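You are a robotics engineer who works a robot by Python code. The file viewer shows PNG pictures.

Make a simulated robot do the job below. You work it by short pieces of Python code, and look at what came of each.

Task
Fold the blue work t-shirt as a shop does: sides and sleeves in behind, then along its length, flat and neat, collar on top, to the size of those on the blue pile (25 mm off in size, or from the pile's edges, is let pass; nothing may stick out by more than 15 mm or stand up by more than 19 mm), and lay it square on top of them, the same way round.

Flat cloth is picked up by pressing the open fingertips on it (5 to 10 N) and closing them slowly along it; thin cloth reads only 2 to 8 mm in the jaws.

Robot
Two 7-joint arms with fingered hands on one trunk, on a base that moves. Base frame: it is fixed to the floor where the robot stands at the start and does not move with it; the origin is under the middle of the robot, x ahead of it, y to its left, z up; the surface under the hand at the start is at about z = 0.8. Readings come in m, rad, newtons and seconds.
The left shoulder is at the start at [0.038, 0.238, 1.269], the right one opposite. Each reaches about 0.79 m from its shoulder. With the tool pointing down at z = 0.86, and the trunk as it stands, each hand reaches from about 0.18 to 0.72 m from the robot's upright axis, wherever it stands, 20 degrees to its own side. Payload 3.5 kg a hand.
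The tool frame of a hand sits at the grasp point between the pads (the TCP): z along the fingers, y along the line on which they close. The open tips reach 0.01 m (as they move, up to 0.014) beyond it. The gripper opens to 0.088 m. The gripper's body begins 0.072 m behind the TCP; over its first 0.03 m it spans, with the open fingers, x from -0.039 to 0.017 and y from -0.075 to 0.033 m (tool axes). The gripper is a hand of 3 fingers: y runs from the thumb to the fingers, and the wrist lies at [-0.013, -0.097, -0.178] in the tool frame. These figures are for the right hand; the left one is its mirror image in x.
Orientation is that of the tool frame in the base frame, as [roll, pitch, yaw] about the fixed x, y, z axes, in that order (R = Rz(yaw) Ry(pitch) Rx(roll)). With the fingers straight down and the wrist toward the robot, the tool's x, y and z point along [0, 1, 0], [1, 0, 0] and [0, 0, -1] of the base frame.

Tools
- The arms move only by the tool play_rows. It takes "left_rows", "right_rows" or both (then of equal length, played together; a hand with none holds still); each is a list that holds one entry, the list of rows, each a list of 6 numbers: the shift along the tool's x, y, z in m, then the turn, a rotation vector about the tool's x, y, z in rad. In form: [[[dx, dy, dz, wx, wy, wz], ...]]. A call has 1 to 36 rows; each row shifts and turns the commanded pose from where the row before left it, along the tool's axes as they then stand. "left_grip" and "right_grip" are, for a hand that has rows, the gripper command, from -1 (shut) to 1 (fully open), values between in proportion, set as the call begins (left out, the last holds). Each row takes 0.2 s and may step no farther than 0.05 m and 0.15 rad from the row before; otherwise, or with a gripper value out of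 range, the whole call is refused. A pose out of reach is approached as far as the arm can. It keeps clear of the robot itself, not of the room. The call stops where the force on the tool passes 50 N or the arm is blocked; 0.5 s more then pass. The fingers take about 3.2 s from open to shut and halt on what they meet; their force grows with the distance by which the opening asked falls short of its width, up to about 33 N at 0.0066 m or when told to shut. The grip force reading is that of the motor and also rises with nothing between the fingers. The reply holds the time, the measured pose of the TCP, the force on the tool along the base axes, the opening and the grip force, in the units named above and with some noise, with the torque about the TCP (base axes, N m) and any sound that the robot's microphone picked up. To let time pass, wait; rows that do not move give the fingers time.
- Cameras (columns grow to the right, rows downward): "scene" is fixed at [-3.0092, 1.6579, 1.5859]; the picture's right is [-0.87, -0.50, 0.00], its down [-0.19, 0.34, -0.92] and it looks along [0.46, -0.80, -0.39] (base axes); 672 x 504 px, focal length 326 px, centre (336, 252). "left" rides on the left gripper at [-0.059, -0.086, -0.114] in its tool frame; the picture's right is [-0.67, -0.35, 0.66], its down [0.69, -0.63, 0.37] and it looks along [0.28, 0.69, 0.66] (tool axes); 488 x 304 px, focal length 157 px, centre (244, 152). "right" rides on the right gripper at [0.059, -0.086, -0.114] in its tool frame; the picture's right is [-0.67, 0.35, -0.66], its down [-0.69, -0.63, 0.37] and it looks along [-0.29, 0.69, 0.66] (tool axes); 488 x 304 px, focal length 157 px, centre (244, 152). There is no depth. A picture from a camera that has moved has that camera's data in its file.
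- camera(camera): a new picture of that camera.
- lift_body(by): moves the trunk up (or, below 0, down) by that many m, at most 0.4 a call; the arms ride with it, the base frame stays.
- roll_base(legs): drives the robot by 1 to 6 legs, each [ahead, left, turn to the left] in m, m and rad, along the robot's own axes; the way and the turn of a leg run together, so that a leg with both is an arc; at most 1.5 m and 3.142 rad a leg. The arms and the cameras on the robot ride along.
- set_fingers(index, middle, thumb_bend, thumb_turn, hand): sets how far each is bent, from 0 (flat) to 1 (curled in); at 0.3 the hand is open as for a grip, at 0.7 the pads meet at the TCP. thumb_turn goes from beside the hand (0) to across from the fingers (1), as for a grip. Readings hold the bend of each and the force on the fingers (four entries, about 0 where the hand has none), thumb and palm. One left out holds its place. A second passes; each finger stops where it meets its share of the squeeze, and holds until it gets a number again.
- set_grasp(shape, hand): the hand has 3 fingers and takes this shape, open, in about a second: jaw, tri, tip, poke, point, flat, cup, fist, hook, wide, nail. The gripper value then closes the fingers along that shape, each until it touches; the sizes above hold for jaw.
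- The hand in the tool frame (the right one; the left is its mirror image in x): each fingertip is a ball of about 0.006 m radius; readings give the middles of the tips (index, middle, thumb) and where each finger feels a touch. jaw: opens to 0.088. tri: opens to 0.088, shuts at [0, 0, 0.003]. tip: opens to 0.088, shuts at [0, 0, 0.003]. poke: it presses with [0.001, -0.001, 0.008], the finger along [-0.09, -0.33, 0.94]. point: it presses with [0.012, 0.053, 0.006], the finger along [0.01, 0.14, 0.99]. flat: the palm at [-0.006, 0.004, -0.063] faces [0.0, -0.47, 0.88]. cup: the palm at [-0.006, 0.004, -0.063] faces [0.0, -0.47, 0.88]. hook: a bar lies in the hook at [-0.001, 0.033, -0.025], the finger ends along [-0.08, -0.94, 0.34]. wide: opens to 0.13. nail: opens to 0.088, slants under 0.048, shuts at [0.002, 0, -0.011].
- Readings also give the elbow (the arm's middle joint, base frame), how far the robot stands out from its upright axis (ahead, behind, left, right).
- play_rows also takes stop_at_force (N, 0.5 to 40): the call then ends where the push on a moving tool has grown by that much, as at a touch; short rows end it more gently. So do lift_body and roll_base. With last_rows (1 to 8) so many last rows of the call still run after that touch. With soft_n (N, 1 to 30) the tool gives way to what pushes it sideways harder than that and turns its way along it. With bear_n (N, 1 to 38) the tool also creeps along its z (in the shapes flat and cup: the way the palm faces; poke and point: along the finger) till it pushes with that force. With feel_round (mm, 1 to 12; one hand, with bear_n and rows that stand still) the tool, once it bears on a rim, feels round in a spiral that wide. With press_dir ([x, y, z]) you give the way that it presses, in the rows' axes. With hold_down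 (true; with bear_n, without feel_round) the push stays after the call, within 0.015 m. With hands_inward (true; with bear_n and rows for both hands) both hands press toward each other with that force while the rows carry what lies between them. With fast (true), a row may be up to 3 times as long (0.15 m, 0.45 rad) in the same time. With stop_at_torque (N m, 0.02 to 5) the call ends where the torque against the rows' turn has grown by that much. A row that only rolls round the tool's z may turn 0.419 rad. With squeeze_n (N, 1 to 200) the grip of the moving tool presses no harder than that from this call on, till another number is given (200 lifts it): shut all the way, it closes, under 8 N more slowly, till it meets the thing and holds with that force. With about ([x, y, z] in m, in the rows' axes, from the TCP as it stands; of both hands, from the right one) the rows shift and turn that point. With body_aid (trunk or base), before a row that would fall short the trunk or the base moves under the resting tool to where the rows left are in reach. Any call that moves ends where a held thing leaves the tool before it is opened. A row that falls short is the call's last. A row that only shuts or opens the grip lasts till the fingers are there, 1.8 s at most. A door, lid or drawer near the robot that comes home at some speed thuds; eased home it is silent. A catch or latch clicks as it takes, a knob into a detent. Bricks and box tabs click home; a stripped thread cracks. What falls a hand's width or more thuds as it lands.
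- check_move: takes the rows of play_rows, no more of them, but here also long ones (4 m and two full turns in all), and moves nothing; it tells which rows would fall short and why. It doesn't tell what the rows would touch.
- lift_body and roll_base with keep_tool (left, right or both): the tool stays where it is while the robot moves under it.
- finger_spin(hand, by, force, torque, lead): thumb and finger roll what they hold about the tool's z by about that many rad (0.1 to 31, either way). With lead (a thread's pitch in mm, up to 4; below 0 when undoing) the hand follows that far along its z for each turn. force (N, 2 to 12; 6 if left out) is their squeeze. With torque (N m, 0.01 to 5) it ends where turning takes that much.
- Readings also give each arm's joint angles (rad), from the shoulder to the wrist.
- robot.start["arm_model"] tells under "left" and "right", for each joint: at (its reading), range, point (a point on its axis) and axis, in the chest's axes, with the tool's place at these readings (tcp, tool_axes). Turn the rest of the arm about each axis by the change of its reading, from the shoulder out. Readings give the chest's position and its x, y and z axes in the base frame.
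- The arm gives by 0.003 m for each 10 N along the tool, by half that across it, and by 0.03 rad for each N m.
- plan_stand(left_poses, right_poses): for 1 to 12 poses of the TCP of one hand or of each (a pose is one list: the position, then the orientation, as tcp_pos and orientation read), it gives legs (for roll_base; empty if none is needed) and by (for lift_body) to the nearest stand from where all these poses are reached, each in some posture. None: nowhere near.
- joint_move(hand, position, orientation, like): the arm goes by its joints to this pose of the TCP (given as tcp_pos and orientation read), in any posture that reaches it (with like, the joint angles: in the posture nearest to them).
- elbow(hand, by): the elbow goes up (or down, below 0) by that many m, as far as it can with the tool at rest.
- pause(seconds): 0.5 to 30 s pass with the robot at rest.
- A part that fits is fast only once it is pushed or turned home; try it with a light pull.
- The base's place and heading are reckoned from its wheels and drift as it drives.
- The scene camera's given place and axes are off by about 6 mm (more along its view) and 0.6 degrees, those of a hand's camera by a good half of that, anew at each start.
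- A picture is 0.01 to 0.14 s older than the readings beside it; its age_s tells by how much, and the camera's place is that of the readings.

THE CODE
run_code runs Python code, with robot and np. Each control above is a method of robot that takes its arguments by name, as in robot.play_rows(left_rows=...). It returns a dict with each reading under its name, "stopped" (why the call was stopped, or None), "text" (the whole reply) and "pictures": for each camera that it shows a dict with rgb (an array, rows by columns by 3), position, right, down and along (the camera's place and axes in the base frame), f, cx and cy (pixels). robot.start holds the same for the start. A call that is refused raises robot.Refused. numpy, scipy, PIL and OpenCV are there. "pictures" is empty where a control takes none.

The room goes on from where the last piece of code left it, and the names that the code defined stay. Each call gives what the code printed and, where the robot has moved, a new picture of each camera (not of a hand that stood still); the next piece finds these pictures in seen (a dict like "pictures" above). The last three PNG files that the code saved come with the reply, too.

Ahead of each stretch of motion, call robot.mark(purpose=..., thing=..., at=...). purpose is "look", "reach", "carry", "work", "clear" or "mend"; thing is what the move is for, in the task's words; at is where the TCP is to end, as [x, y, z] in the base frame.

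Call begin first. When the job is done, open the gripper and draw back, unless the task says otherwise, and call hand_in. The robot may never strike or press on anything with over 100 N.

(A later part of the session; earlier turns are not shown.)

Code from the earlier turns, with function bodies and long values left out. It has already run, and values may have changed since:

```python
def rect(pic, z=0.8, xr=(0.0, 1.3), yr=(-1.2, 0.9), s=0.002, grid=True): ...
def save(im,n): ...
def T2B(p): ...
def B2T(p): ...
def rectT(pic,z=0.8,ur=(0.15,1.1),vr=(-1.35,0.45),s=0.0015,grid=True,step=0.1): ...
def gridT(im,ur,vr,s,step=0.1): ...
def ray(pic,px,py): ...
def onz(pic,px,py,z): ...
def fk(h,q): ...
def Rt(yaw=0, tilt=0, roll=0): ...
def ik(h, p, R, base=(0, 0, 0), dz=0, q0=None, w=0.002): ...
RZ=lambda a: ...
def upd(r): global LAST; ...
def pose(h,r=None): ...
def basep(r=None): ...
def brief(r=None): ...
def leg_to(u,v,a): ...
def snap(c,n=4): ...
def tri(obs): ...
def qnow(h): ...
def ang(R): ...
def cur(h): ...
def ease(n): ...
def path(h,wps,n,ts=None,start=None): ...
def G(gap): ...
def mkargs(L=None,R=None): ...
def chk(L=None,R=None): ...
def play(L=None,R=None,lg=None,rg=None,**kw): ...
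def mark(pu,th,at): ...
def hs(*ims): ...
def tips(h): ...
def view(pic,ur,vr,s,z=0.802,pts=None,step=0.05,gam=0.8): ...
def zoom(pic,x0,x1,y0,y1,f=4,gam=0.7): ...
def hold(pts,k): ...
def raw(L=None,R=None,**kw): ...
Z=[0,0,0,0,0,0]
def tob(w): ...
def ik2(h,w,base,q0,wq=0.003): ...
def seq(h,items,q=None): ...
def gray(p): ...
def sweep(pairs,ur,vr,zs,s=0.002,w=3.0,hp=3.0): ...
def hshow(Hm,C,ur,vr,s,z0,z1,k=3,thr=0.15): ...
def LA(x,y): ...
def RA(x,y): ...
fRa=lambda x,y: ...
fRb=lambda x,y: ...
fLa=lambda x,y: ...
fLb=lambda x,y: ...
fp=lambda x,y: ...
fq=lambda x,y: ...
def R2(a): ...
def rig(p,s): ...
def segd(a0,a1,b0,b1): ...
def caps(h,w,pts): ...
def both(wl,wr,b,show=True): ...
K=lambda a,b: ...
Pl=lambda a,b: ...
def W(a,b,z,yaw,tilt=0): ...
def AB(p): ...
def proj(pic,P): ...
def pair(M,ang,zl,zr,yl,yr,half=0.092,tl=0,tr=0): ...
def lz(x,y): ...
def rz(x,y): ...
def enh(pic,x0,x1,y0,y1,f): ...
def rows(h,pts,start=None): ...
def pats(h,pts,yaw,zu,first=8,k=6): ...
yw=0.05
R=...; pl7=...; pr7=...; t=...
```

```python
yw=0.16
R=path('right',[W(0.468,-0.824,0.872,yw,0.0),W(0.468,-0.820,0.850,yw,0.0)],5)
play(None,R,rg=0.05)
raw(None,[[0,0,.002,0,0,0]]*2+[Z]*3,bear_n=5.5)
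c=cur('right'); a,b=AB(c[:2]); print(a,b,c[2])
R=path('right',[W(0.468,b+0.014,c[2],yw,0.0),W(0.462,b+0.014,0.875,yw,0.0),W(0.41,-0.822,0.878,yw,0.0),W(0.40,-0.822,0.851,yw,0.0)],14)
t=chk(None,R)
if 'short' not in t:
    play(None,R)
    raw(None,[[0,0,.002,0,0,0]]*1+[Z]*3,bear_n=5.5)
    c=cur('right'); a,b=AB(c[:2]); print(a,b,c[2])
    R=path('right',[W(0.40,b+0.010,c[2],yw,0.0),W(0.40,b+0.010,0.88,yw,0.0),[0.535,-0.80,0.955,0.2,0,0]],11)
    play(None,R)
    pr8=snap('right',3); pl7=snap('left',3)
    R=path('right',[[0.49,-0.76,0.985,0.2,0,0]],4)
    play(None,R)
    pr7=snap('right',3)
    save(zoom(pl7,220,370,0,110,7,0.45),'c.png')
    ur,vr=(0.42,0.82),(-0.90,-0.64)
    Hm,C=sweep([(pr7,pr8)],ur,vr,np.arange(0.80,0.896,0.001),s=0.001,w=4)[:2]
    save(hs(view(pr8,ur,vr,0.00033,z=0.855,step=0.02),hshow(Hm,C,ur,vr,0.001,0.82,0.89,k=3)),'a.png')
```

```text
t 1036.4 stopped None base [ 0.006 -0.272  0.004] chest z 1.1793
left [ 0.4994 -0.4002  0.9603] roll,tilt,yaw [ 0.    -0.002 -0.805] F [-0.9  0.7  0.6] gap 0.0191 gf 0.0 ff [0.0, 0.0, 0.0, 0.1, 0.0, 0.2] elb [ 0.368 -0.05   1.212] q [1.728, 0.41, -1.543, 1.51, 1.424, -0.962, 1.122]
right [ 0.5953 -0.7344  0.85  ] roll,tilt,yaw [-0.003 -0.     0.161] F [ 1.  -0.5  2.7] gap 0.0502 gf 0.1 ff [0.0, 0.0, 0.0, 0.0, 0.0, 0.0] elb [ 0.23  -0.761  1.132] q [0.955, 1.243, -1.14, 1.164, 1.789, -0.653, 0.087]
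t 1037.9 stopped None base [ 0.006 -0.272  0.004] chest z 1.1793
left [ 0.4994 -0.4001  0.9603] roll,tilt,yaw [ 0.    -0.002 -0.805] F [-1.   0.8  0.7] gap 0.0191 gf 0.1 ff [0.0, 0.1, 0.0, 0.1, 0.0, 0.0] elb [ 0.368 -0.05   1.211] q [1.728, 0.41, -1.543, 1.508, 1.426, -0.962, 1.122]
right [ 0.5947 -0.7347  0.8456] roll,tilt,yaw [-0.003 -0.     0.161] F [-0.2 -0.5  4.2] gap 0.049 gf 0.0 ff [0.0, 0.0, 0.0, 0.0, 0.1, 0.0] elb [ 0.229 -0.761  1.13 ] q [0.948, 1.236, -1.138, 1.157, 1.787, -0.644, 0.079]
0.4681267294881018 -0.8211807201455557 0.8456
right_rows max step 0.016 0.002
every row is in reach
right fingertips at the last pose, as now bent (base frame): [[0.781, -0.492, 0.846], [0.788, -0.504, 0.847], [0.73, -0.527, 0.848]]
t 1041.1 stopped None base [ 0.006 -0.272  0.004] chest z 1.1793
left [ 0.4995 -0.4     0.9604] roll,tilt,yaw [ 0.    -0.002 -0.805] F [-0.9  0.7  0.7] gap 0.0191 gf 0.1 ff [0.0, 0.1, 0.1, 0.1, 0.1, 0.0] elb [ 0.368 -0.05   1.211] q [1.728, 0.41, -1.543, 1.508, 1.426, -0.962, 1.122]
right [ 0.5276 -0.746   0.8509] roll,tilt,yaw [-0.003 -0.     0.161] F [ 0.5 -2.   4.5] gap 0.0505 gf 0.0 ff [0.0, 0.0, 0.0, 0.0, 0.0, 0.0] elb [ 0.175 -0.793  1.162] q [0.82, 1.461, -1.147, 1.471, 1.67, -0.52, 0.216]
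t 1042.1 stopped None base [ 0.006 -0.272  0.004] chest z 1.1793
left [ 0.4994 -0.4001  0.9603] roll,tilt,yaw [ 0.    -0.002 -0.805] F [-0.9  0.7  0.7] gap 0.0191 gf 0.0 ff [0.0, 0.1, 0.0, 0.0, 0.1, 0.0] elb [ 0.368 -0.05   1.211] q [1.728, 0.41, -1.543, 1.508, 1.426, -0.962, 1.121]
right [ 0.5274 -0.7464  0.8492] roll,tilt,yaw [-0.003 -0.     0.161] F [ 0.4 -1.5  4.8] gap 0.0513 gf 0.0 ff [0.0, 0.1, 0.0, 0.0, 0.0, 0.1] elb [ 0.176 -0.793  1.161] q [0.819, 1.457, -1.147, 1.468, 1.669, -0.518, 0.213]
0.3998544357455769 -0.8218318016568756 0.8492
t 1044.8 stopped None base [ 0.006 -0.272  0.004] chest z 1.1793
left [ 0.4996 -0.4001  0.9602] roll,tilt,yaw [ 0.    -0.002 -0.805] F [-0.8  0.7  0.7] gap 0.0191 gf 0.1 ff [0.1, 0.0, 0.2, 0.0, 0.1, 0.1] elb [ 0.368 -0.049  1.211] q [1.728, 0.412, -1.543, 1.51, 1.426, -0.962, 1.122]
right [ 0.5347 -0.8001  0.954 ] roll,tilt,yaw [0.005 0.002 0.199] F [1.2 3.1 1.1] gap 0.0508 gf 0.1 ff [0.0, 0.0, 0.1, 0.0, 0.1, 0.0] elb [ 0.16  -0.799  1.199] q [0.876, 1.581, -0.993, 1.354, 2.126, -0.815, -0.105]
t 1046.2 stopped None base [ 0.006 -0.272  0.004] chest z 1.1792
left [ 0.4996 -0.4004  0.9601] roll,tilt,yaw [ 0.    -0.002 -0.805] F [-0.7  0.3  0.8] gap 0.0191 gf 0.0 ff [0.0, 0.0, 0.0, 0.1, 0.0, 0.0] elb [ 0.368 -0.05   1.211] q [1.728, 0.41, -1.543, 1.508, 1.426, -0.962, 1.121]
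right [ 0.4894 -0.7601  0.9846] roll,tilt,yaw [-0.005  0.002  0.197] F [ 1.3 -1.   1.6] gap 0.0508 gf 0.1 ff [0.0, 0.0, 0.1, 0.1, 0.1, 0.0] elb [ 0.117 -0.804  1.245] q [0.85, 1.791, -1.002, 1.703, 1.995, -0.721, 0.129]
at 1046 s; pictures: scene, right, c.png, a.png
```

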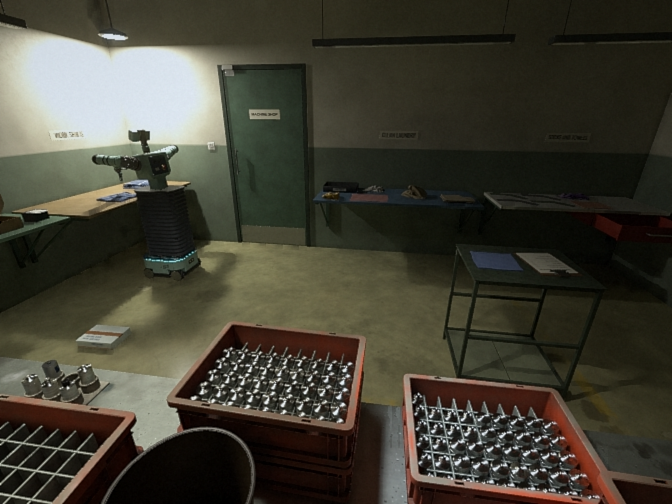

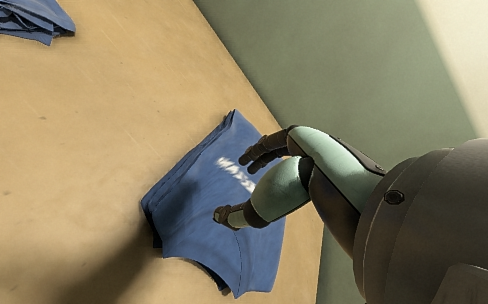

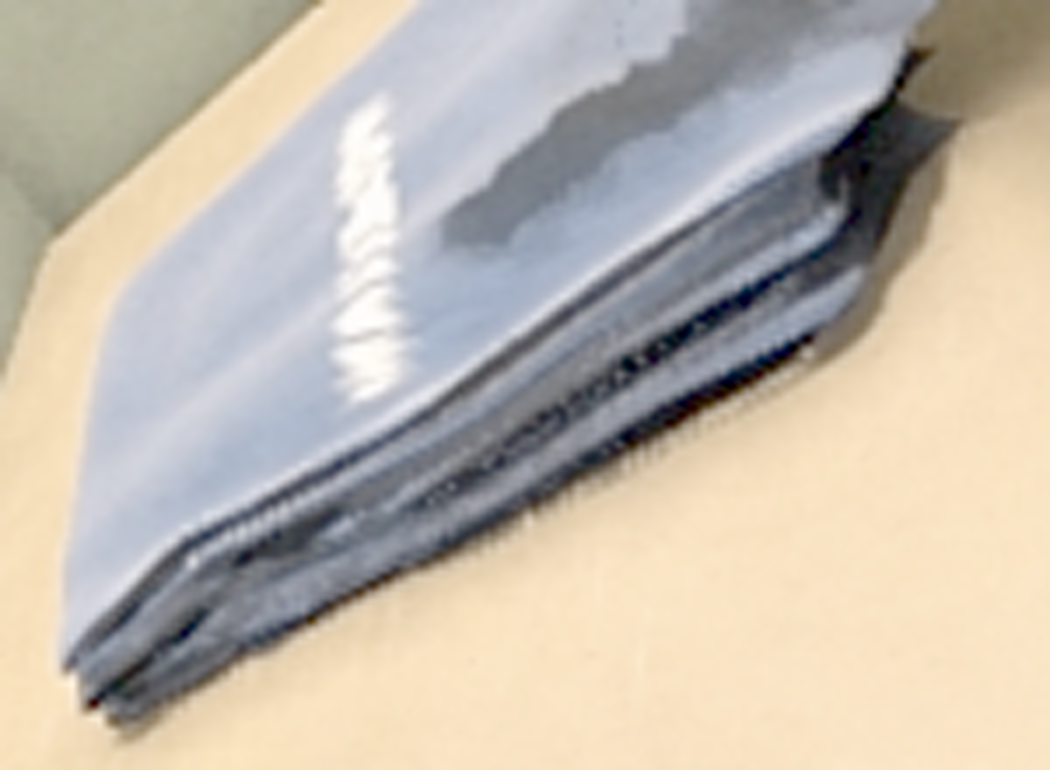

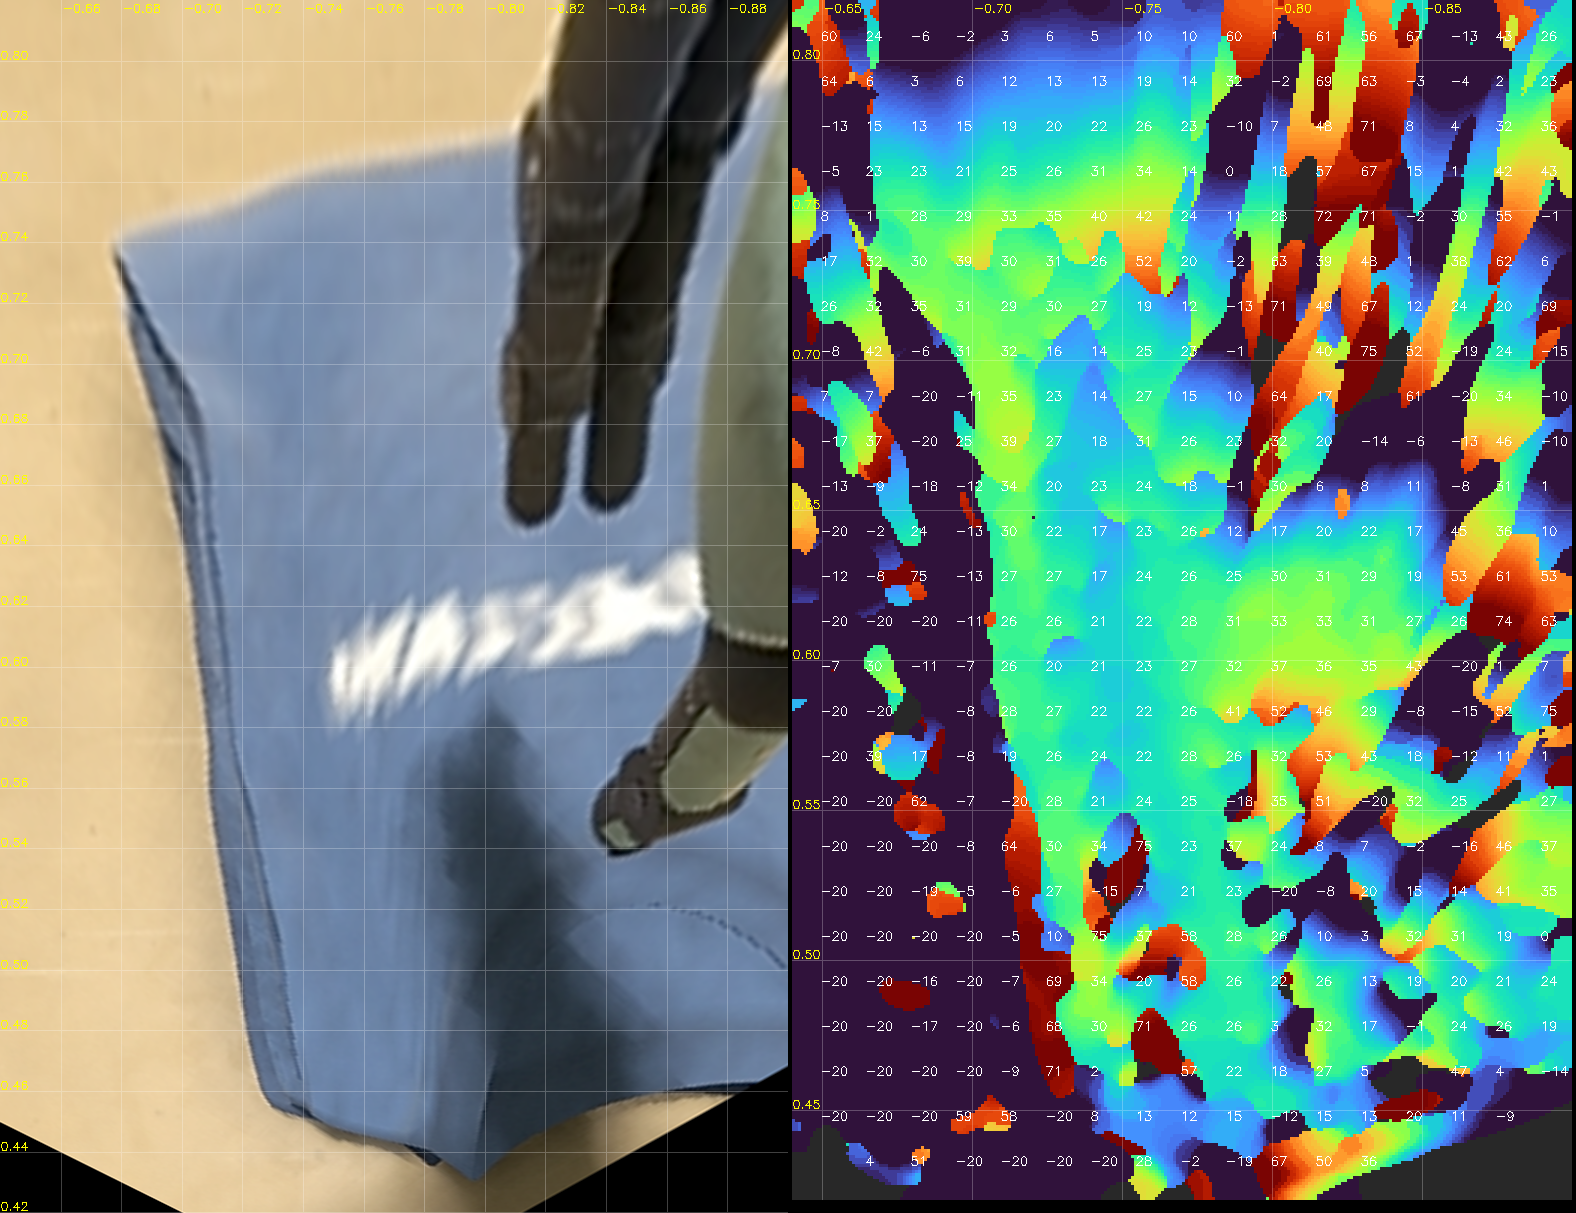

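```python
for bv in (-0.22,-0.272):
    for yl,yr in ((-1.57,-1.57),(-1.4,-1.4),(-1.3,-1.3)):
        both([0.532,-0.40,0.817,yl,-0.08,0],[0.336,-0.397,0.817,yr,-0.08,0],(0.006,bv,0))
for yr in (-1.57,-1.4,-1.3):
    R=path('right',[[0.40,-0.55,0.96,-0.5,0,0],[0.336,-0.40,0.89,yr,-0.08,0],[0.336,-0.397,0.817,yr,-0.08,0]],26)
    L=path('left',[[0.532,-0.40,0.89,yr,-0.08,0],[0.532,-0.40,0.817,yr,-0.08,0]],26)
    t=chk(L,R)
print(robot.start['arm_model']['right'] if False else [ (j['range']) for j in robot.start['arm_model']['right']['joints']] if 'joints' in robot.start['arm_model']['right'] else robot.start['arm_model']['right'].keys())
print(robot.start['text'][:1500])
```

```text
[ 0.53 -0.4   0.82 -1.57 -0.08  0.  ] [ 0.34 -0.4   0.82 -1.57 -0.08  0.  ] (0.006, -0.22, 0) err 15 0 clear 28 elbow q 0.19 2.04
[ 0.53 -0.4   0.82 -1.4  -0.08  0.  ] [ 0.34 -0.4   0.82 -1.4  -0.08  0.  ] (0.006, -0.22, 0) err 7 0 clear 33 elbow q 0.19 2.09
[ 0.53 -0.4   0.82 -1.3  -0.08  0.  ] [ 0.34 -0.4   0.82 -1.3  -0.08  0.  ] (0.006, -0.22, 0) err 2 0 clear 39 elbow q 0.20 2.11
[ 0.53 -0.4   0.82 -1.57 -0.08  0.  ] [ 0.34 -0.4   0.82 -1.57 -0.08  0.  ] (0.006, -0.272, 0) err 0 4 clear 28 elbow q 0.47 1.94
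[ 0.53 -0.4   0.82 -1.4  -0.08  0.  ] [ 0.34 -0.4   0.82 -1.4  -0.08  0.  ] (0.006, -0.272, 0) err 0 0 clear 33 elbow q 0.68 1.98
[ 0.53 -0.4   0.82 -1.3  -0.08  0.  ] [ 0.34 -0.4   0.82 -1.3  -0.08  0.  ] (0.006, -0.272, 0) err 0 0 clear 39 elbow q 0.76 2.01
left_rows max step 0.009 0.067
right_rows max step 0.026 0.17
right hand would fall short: row 14, 15, 16, 17, 18, 19, 20, 21, 22, 23, 24, 25, 26 (row 14: joint 4, 7 at its end (1 is at the shoulder); short by 0.008 m and 0.035 rad; the last pose is in reach with the trunk moved by -0.05 m; with body_aid the robot looks for a place from which the rows are in reach)
left fingertips at the last pose, as now bent (base frame): [[0.64, -0.202, 0.813], [0.653, -0.198, 0.813], [0.633, -0.169, 0.816]]
right fingertips at the last pose, as now bent (base frame): [[0.469, -0.28, 0.812], [0.455, -0.285, 0.812], [0.442, -0.223, 0.818]]
left_rows max step 0.009 0.054
right_rows max step 0.027 0.147
right hand would fall short: row 15, 16, 17, 18, 19, 20, 21, 23 (row 15: joint 4, 7 at its end (1 is at the shoulder); short by 0.026 m and 0.14 rad; the last pose is in reach with the trunk moved by -0.05 m; with body_aid the robot looks for a place from which the rows are in reach)
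left fingertips at the last pose, as now bent (base frame): [[0.643, -0.202, 0.813], [0.655, -0.196, 0.813], [0.63, -0.171, 0.815]]
right fingertips at the last pose, as now bent (base frame): [[0.474, -0.277, 0.811], [0.461, -0.284, 0.811], [0.438, -0.225, 0.818]]
left_rows max step 0.009 0.046
right_rows max step 0.028 0.134
right hand would fall short: row 15, 16, 17, 18, 19, 20, 21 (row 15: joint 4, 7 at its end (1 is at the shoulder); short by 0.023 m and 0.105 rad; the last pose is in reach with the trunk moved by -0.05 m; with body_aid the robot looks for a place from which the rows are in reach)
left fingertips at the last pose, as now bent (base frame): [[0.644, -0.201, 0.813], [0.656, -0.194, 0.813], [0.629, -0.172, 0.816]]
right fingertips at the last pose, as now bent (base frame): [[0.476, -0.275, 0.812], [0.464, -0.284, 0.812], [0.434, -0.227, 0.818]]
dict_keys(['at', 'range', 'point', 'axis', 'slides', 'tcp', 'tool_axes'])
t: 0.0
left_tcp_pos: [0.4375, 0.18, 1.0792]
left_orientation: [-3.14, 0.002, 1.571]
left_wrist_force: [0.0, 0.0, 0.0]
left_torque: [0.0, 0.0, 0.0]
left_finger_gap: 0.0876
left_grasp_force: 0.1
left_shape: jaw
left_bend: [0.3, 0.3, 0.3, 0.97]
left_finger forces: [0.0, 0.0, 0.0, 0.0, 0.0, 0.1]
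left_fingertips: [[-0.0047, 0.0496, 0.002], [0.01, 0.05, 0.0026], [0.0006, -0.0501, 0.001]]
left_joint angles: [0.918, 1.031, -0.761, 2.257, 1.452, -1.96, 1.854]
left_elbow: [0.236, 0.454, 1.194]
right_tcp_pos: [0.44, -0.1835, 1.0714]
right_orientation: [-3.14, 0.0, 1.569]
right_wrist_force: [0.0, 0.0, 0.0]
right_torque: [0.0, 0.0, 0.0]
right_finger_gap: 0.0876
right_grasp_force: 0.0
right_shape: jaw
right_bend: [0.3, 0.3, 0.3, 0.97]
right_finger forces: [0.0, 0.1, 0.0, 0.0, 0.1, 0.0]
right_fingertips: [[0.0051, 0.0487, 0.0013], [-0.0089, 0.0502, 0.0034], [0.0006, -0.0496, 0.0014]]
right_joint angles: [0.632, 0.642, -0.367, 2.231, 1.442, -2.407, 1.733]
right_elbow: [0.218, -0.39, 1.079]
trunk travel left (down, up): [-0.337, 0.117]
robot x, y, heading: [0.0023, 0.002, -0.001]
stands out: [0.5, 0.23, 0.52, 0.46]
chest position: [-0.0157, 0.0002, 1.2623]
chest axes: [[0.9992, 0.0, -0.0402], [0.0, 1.0, -0.0002], [0.0402, 0.0002, 0.9992]]
at 1046 s; pictures: scene
```

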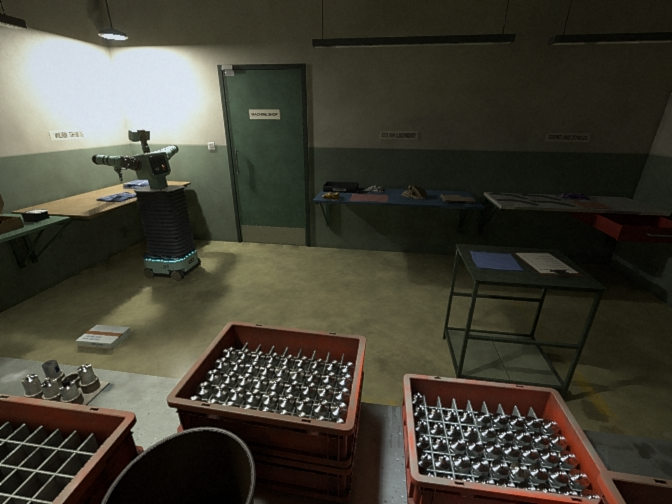

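```python
def rel2cur(w,B,C=(0.006,-0.272,0.004)):
    d=np.array(w[:2])-np.array(B[:2]); th=C[2]-B[2]; c,s=np.cos(th),np.sin(th)
    return [C[0]+c*d[0]-s*d[1],C[1]+s*d[0]+c*d[1],w[2],w[3]+th]+list(w[4:])
for B in ((-0.065,-0.16,-0.6),(-0.065,-0.22,-0.6),(-0.065,-0.18,-0.8)):
    gl=[0.532,-0.40,0.817,-1.57,-0.08,0]; gr=[0.336,-0.397,0.817,-1.57,-0.08,0]
    both(gl,gr,B)
    both([0.532,-0.15,1.16,-1.57,0.3,0],[0.336,-0.15,1.16,-1.57,0.3,0],B)
    L=path('left',[rel2cur(gl[:2]+[0.93]+gl[3:],B),rel2cur(gl,B),rel2cur([0.532,-0.30,0.98,-1.57,0,0],B),rel2cur([0.532,-0.16,1.16,-1.57,0.3,0],B)],36)
    R=path('right',[rel2cur(gr[:2]+[0.93]+gr[3:],B),rel2cur(gr,B),rel2cur([0.336,-0.30,0.98,-1.57,0,0],B),rel2cur([0.336,-0.16,1.16,-1.57,0.3,0],B)],36)
    t=chk(L,R)
```

```text
[ 0.53 -0.4   0.82 -1.57 -0.08  0.  ] [ 0.34 -0.4   0.82 -1.57 -0.08  0.  ] (-0.065, -0.16, -0.6) err 0 0 clear 28 elbow q 0.80 1.21
[ 0.53 -0.15  1.16 -1.57  0.3   0.  ] [ 0.34 -0.15  1.16 -1.57  0.3   0.  ] (-0.065, -0.16, -0.6) err 0 54 clear 28 elbow q 1.63 0.70
left_rows max step 0.044 0.029
right_rows max step 0.054 0.086
right hand would fall short: row 24, 25, 26, 27, 28, 29, 30, 31, 32, 33, 34, 35, 36 (row 24: the arm would meet the robot's body; short by 0.046 m and 0.017 rad; no clear posture reaches the last pose from here; it does with the base 0.0 m ahead and 0.2 to the left; with body_aid the robot looks for a place from which the rows are in reach)
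left fingertips at the last pose, as now bent (base frame): [[0.449, 0.225, 1.162], [0.458, 0.236, 1.162], [0.426, 0.247, 1.152]]
right fingertips at the last pose, as now bent (base frame): [[0.357, 0.063, 1.167], [0.348, 0.05, 1.167], [0.304, 0.093, 1.149]]
[ 0.53 -0.4   0.82 -1.57 -0.08  0.  ] [ 0.34 -0.4   0.82 -1.57 -0.08  0.  ] (-0.065, -0.22, -0.6) err 0 0 clear 28 elbow q 1.08 1.13
[ 0.53 -0.15  1.16 -1.57  0.3   0.  ] [ 0.34 -0.15  1.16 -1.57  0.3   0.  ] (-0.065, -0.22, -0.6) err 0 74 clear 28 elbow q 1.61 0.74
left_rows max step 0.049 0.03
right_rows max step 0.065 0.085
right hand would fall short: row 17, 18, 19, 20, 21, 22, 23, 24, 25, 26, 27, 28, 29, 30, 31, 32, 33, 34, 35, 36 (row 17: the arm would meet the robot's body; short by 0.004 m and 0.0 rad; no clear posture reaches the last pose from here; it does with the base 0.0 m ahead and 0.3 to the left; with body_aid the robot looks for a place from which the rows are in reach)
left fingertips at the last pose, as now bent (base frame): [[0.399, 0.259, 1.161], [0.408, 0.27, 1.162], [0.376, 0.281, 1.152]]
right fingertips at the last pose, as now bent (base frame): [[0.308, 0.097, 1.167], [0.299, 0.084, 1.167], [0.255, 0.127, 1.149]]
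[ 0.53 -0.4   0.82 -1.57 -0.08  0.  ] [ 0.34 -0.4   0.82 -1.57 -0.08  0.  ] (-0.065, -0.18, -0.8) err 0 0 clear 28 elbow q 1.24 0.90
[ 0.53 -0.15  1.16 -1.57  0.3   0.  ] [ 0.34 -0.15  1.16 -1.57  0.3   0.  ] (-0.065, -0.18, -0.8) err 0 61 clear 28 elbow q 1.73 0.80
left_rows max step 0.053 0.031
right_rows max step 0.064 0.069
right hand would fall short: row 24, 25, 26, 27, 28, 29, 30, 31, 32, 33, 34, 35, 36 (row 24: the arm would meet the robot's body; short by 0.034 m and 0.017 rad; no clear posture reaches the last pose from here; it does with the base 0.0 m ahead and 0.3 to the left; with body_aid the robot looks for a place from which the rows are in reach)
left fingertips at the last pose, as now bent (base frame): [[0.329, 0.292, 1.161], [0.335, 0.305, 1.162], [0.302, 0.309, 1.151]]
right fingertips at the last pose, as now bent (base frame): [[0.27, 0.115, 1.167], [0.264, 0.101, 1.167], [0.213, 0.134, 1.149]]
at 1046 s; pictures: scene
```

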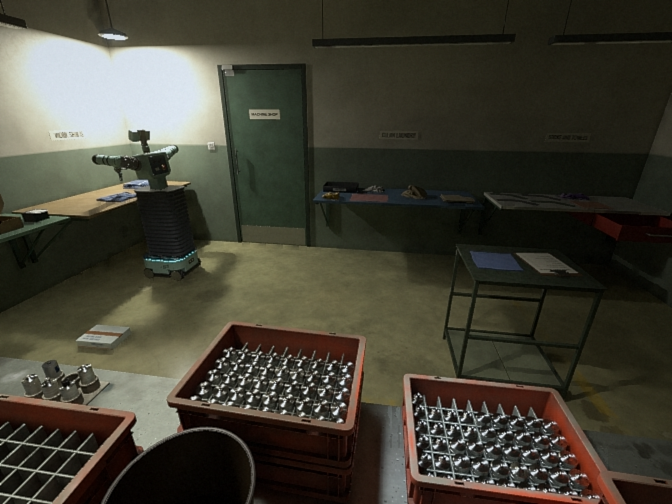

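```python
B=(-0.065,-0.17,-0.6)
mark('reach','shoulders of the folded blue work t-shirt',[0.535,-0.39,0.93])
gl=[0.540,-0.385,0.93,-1.5,-0.03,0]; gr=[0.332,-0.385,0.93,-1.5,-0.03,0]
Lw=rel2cur(gl,B); Rw=rel2cur(gr,B); print(np.round(Lw,3),np.round(Rw,3))
L=path('left',[Lw],18)
R=path('right',[[0.45,-0.55,0.98,-0.3,0,0],Rw],18)
t=chk(L,R)
cl=[both(list(L[i]),list(R[i]),(0.006,-0.272,0))[2] for i in (3,6,9,11,13,15,17)]
if 'short' not in t and min(cl)>0.025:
    play(L,R,lg=0.046,rg=0.046)
    b0=basep().copy()
    def leg_from(b,u,v,a):
        d=RZ(-b[2])[:2,:2]@(np.array([u,v])-b[:2]); th=a-b[2]
        d=RZ(-th/2)[:2,:2]@d/np.sinc(th/2/np.pi); return [float(d[0]),float(d[1]),float(th)]
    mid=np.array([-0.045,-0.235,-0.12])
    upd(robot.roll_base(legs=[leg_from(b0,*mid),leg_from(mid,*B)])); brief()
    pl8=snap('left',2); pr8=snap('right',2)
    save(hs(zoom(pl8,0,488,0,304,2,0.7),zoom(pr8,0,488,0,304,2,0.7)),'c.png')
    ur,vr=(0.26,0.62),(-0.48,-0.2)
    save(hs(view(pl8,ur,vr,0.00036,z=0.812,step=0.02),view(pr8,ur,vr,0.00036,z=0.812,step=0.02)),'a.png')
```

```text
[ 0.626 -0.105  0.93  -0.896 -0.03   0.   ] [ 0.455 -0.223  0.93  -0.896 -0.03   0.   ]
left_rows max step 0.024 0.007
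right_rows max step 0.041 0.083
every row is in reach
left fingertips at the last pose, as now bent (base frame): [[0.633, 0.111, 0.927], [0.641, 0.122, 0.927], [0.607, 0.132, 0.928]]
right fingertips at the last pose, as now bent (base frame): [[0.532, -0.06, 0.926], [0.524, -0.073, 0.926], [0.475, -0.032, 0.929]]
[ 0.52 -0.35  0.96 -0.82 -0.01  0.  ] [ 0.47 -0.68  0.98 -0.    0.   -0.  ] (0.006, -0.272, 0) err 0 0 clear 242 elbow q 1.52 2.01
[ 0.54 -0.3   0.95 -0.84 -0.01  0.  ] [ 0.45 -0.58  0.98 -0.24  0.   -0.  ] (0.006, -0.272, 0) err 0 0 clear 187 elbow q 1.53 2.27
[ 0.57 -0.23  0.94 -0.86 -0.02  0.  ] [ 0.45 -0.46  0.97 -0.49 -0.    0.  ] (0.006, -0.272, 0) err 0 0 clear 127 elbow q 1.48 2.25
[ 0.59 -0.19  0.94 -0.87 -0.02  0.  ] [ 0.45 -0.38  0.96 -0.64 -0.01  0.  ] (0.006, -0.272, 0) err 0 0 clear 92 elbow q 1.41 2.03
[ 0.61 -0.15  0.93 -0.88 -0.03  0.  ] [ 0.45 -0.31  0.95 -0.76 -0.02  0.  ] (0.006, -0.272, 0) err 0 2 clear 65 elbow q 1.33 1.81
[ 0.62 -0.12  0.93 -0.89 -0.03  0.  ] [ 0.45 -0.26  0.94 -0.84 -0.03  0.  ] (0.006, -0.272, 0) err 0 15 clear 48 elbow q 1.25 1.62
[ 0.63 -0.11  0.93 -0.9  -0.03  0.  ] [ 0.45 -0.22  0.93 -0.9  -0.03  0.  ] (0.006, -0.272, 0) err 0 22 clear 41 elbow q 1.19 1.47
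t 1050.8 stopped None base [ 0.006 -0.272  0.004] chest z 1.1788
left [ 0.6254 -0.1027  0.9299] roll,tilt,yaw [-0.003 -0.028 -0.895] F [-0.6  1.  -0.5] gap 0.0441 gf 0.0 ff [0.0, 0.1, 0.0, 0.0, 0.1, 0.1] elb [0.327 0.112 1.166] q [1.396, 0.894, -1.34, 1.222, 2.054, -0.934, -0.157]
right [ 0.4531 -0.2235  0.9305] roll,tilt,yaw [ 0.    -0.032 -0.89 ] F [ 0.8 -0.1  2.7] gap 0.0455 gf 0.0 ff [0.0, 0.1, 0.1, 0.1, 0.0, 0.1] elb [ 0.329 -0.384  1.289] q [2.131, 0.112, -2.007, 1.464, 2.194, -1.592, 3.021]
t 1053.3 stopped None base [-0.067 -0.174 -0.614] chest z 1.1787
left [ 0.539  -0.3937  0.9295] roll,tilt,yaw [-0.004 -0.03  -1.515] F [0.3 0.2 0.5] gap 0.0441 gf 0.0 ff [0.0, 0.0, 0.1, 0.1, 0.0, 0.0] elb [ 0.42  -0.045  1.167] q [1.396, 0.895, -1.34, 1.225, 2.053, -0.932, -0.154]
right [ 0.3293 -0.393   0.9299] roll,tilt,yaw [-0.002 -0.034 -1.51 ] F [-0.9  1.5  3.9] gap 0.0455 gf 0.0 ff [0.1, 0.0, 0.0, 0.0, 0.0, 0.1] elb [ 0.134 -0.452  1.289] q [2.131, 0.112, -2.007, 1.464, 2.192, -1.592, 3.019]
at 1053 s; pictures: scene, right, left, c.png, a.png
```

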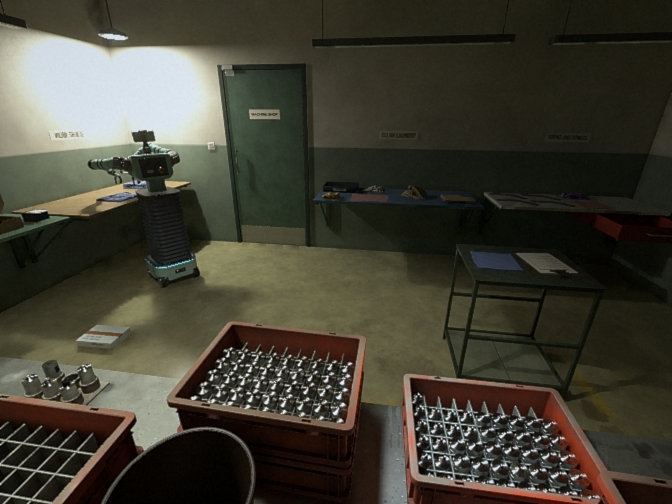

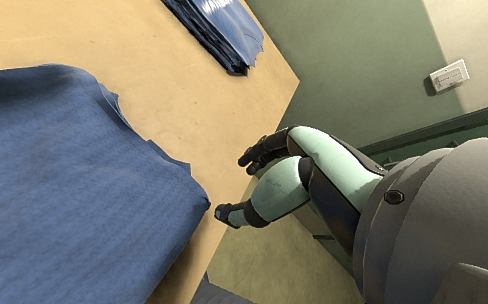

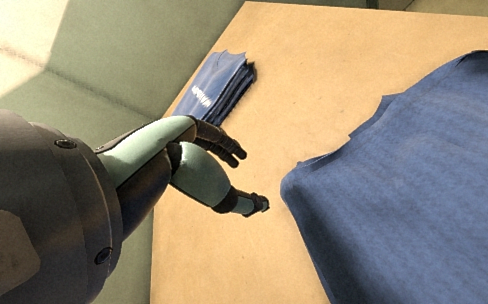

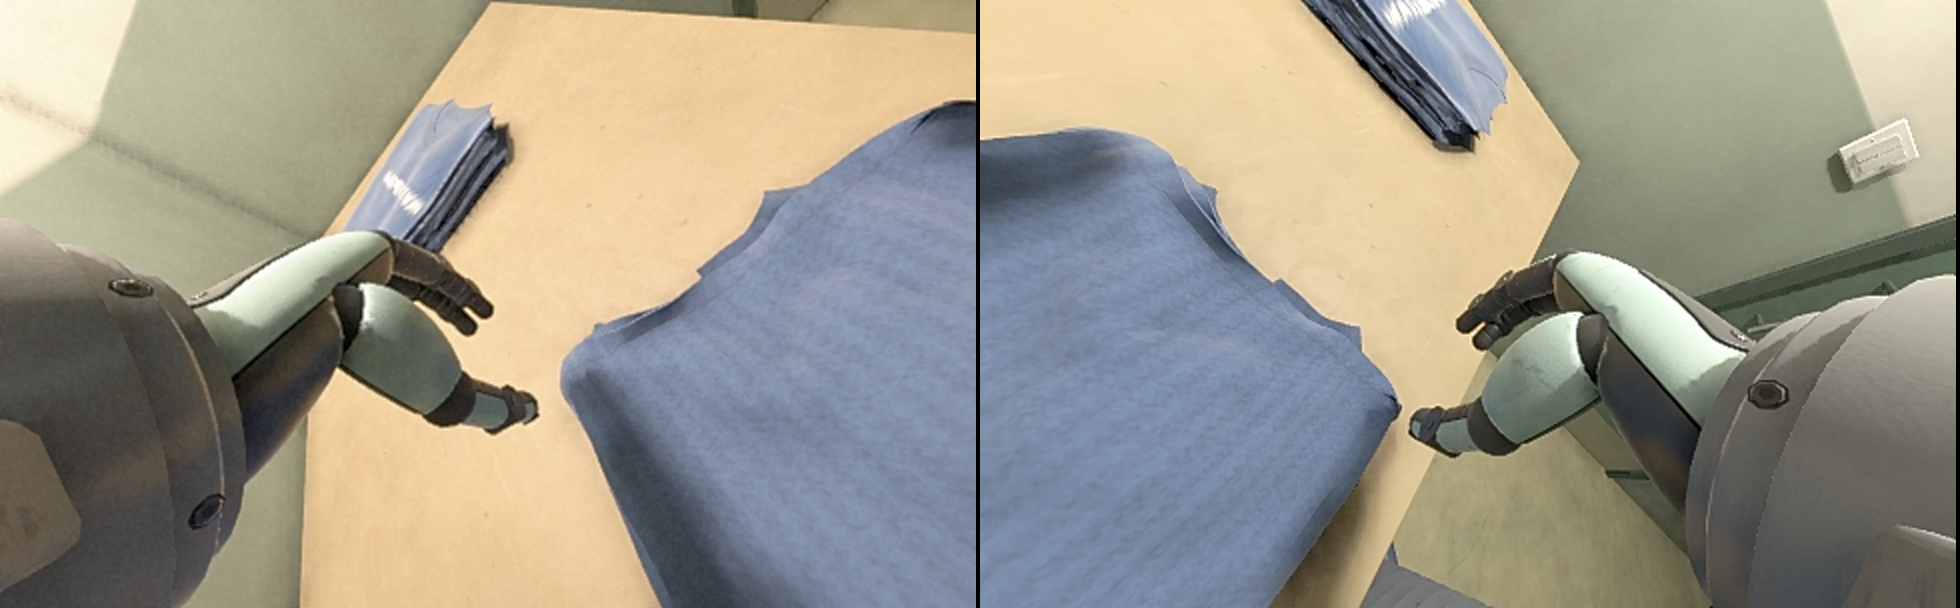

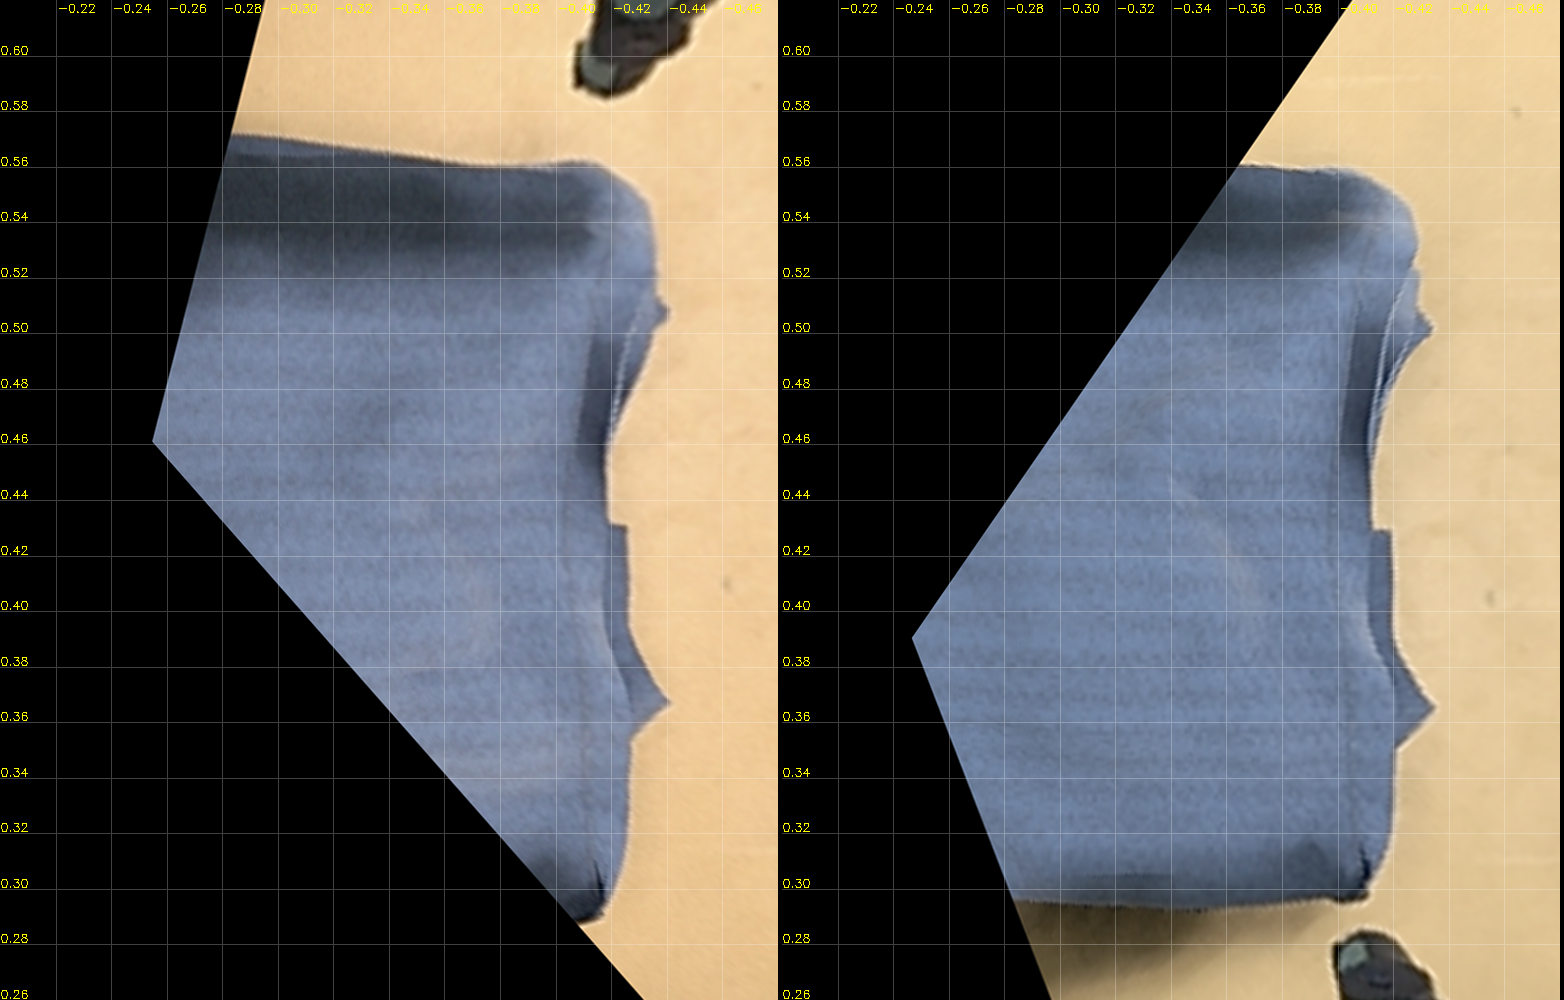

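```python
gl=[0.533,-0.397,0.820,-1.53,-0.07,0]; gr=[0.334,-0.396,0.820,-1.53,-0.07,0]
L=path('left',[gl[:2]+[0.86]+gl[3:],gl],7); R=path('right',[gr[:2]+[0.86]+gr[3:],gr],7)
def pr2(cu,cv,z,yaw,tilt,half=0.0995):
    d=np.array([-np.sin(yaw),np.cos(yaw)])*half
    return [cu+d[0],cv+d[1],z,yaw,tilt,0],[cu-d[0],cv-d[1],z,yaw,tilt,0]
wp=[pr2(0.4335,-0.385,0.86,-1.56,-0.05),pr2(0.4335,-0.345,0.94,-1.52,0),pr2(0.44,-0.30,1.04,-1.35,0.1),pr2(0.45,-0.28,1.12,-1.1,0.25)]
L2=path('left',[w[0] for w in wp],20,start=L[-1]); R2=path('right',[w[1] for w in wp],20,start=R[-1])
t=chk(np.vstack([L,L2]),np.vstack([R,R2]))
print(robot.start['arm_model']['right']['range'])
```

```text
left_rows max step 0.024 0.05
right_rows max step 0.023 0.051
right hand would fall short: row 11, 12, 13, 14, 15, 16, 17, 18, 19 (row 11: the arm would meet the robot's body; short by 0.014 m and 0.0 rad; another posture of the arm reaches the last pose; with body_aid the robot looks for a place from which the rows are in reach)
left fingertips at the last pose, as now bent (base frame): [[0.603, -0.054, 1.125], [0.612, -0.043, 1.125], [0.564, -0.011, 1.111]]
right fingertips at the last pose, as now bent (base frame): [[0.476, -0.191, 1.124], [0.466, -0.202, 1.124], [0.43, -0.156, 1.111]]
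[[-1.15192, 2.96706], [-0.40143, 2.56563], [-2.56563, 2.56563], [0.03491, 2.51327], [-2.86234, 2.86234], [-2.86234, 2.86234], [-3.00197, 3.00197]]
at 1053 s; pictures: scene
```

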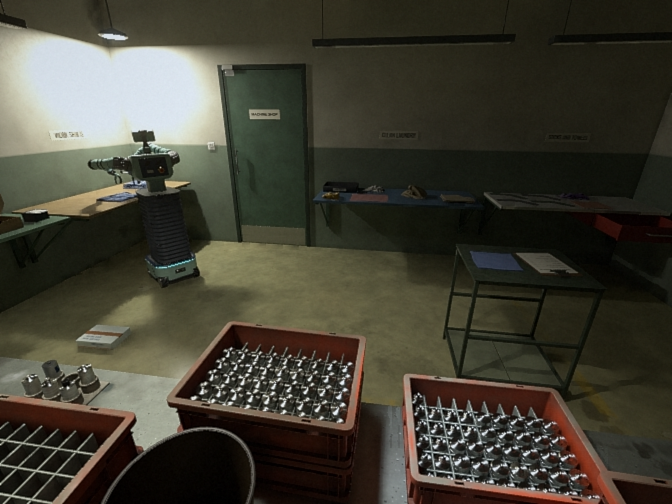

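```python
wp=[pr2(0.4335,-0.392,0.86,-1.55,-0.05),pr2(0.4335,-0.38,0.90,-1.53,0)]
L2=path('left',[w[0] for w in wp],6,start=L[-1]); R2=path('right',[w[1] for w in wp],6,start=R[-1])
wp=[pr2(0.42,-0.40,0.95,-1.25,0.1),pr2(0.37,-0.48,0.99,-0.8,0.2),pr2(0.31,-0.53,1.0,-0.45,0.25)]
L3=path('left',[w[0] for w in wp],20,start=L2[-1]); R3=path('right',[w[1] for w in wp],20,start=R2[-1])
t=chk(np.vstack([L,L2,L3]),np.vstack([R,R2,R3]))
save(zoom(pr8,240,488,0,200,5,0.8),'a.png')
```

```text
left_rows max step 0.021 0.08
right_rows max step 0.021 0.069
right hand would fall short: row 11, 12, 13 (row 11: the arm would meet the robot's body; short by 0.008 m and 0.0 rad; another posture of the arm reaches the last pose; with body_aid the robot looks for a place from which the rows are in reach)
left fingertips at the last pose, as now bent (base frame): [[0.513, -0.296, 1.005], [0.514, -0.282, 1.005], [0.456, -0.286, 0.99]]
right fingertips at the last pose, as now bent (base frame): [[0.496, -0.482, 1.004], [0.495, -0.496, 1.004], [0.438, -0.482, 0.991]]
at 1053 s; pictures: scene, a.png
```

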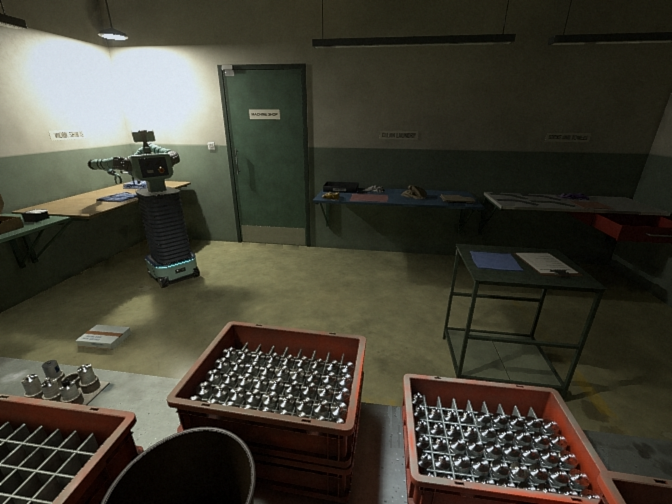

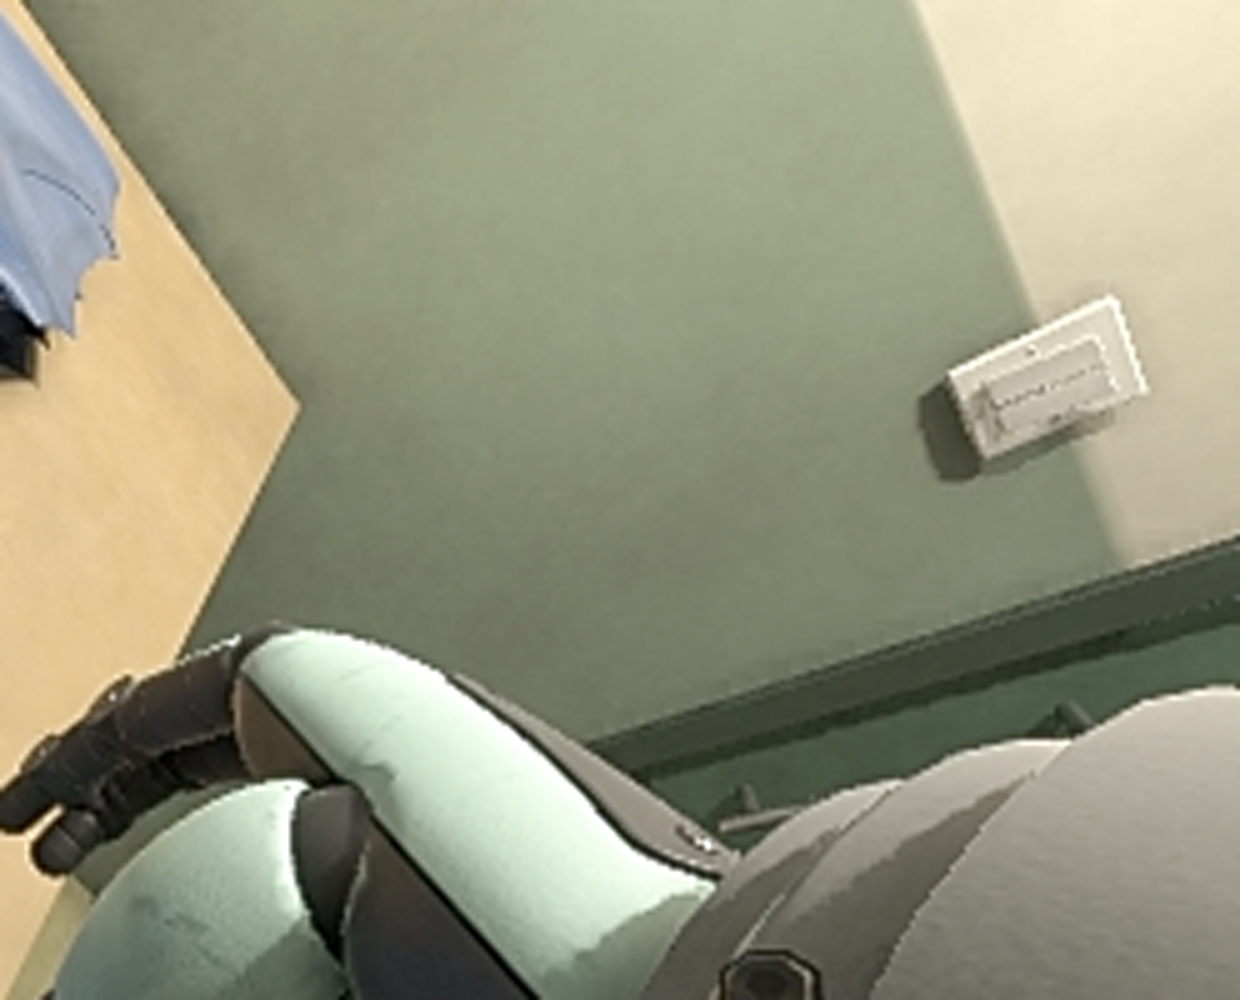

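```python
ps=snap('scene',3)
print('switch',tri([(pr8,240+1045/5,375/5),(ps,211.5,146.5)]))
o,d=ray(pr8,240+300/5,405/5); o2=B2T(o); d2=B2T(o+d)-o2; print('table corner',o2+d2*(0.8-o2[2])/d2[2])
wp=[pr2(0.4335,-0.396,0.85,-1.54,-0.05),pr2(0.4335,-0.392,0.88,-1.48,0)]
L2=path('left',[w[0] for w in wp],5,start=L[-1]); R2=path('right',[w[1] for w in wp],5,start=R[-1])
wp=[pr2(0.42,-0.42,0.93,-1.2,0.1),pr2(0.37,-0.49,0.98,-0.8,0.2),pr2(0.31,-0.53,1.0,-0.45,0.25)]
L3=path('left',[w[0] for w in wp],20,start=L2[-1]); R3=path('right',[w[1] for w in wp],20,start=R2[-1])
t=chk(np.vstack([L,L2,L3]),np.vstack([R,R2,R3]))
```

```text
switch [-0.07453905 -1.25398347  1.24018207]
table corner [ 0.26243762 -1.2279794   0.8       ]
left_rows max step 0.021 0.071
right_rows max step 0.021 0.067
every row is in reach
left fingertips at the last pose, as now bent (base frame): [[0.513, -0.296, 1.005], [0.514, -0.282, 1.005], [0.456, -0.286, 0.99]]
right fingertips at the last pose, as now bent (base frame): [[0.497, -0.482, 1.004], [0.496, -0.496, 1.004], [0.439, -0.482, 0.991]]
at 1053 s; pictures: scene
```

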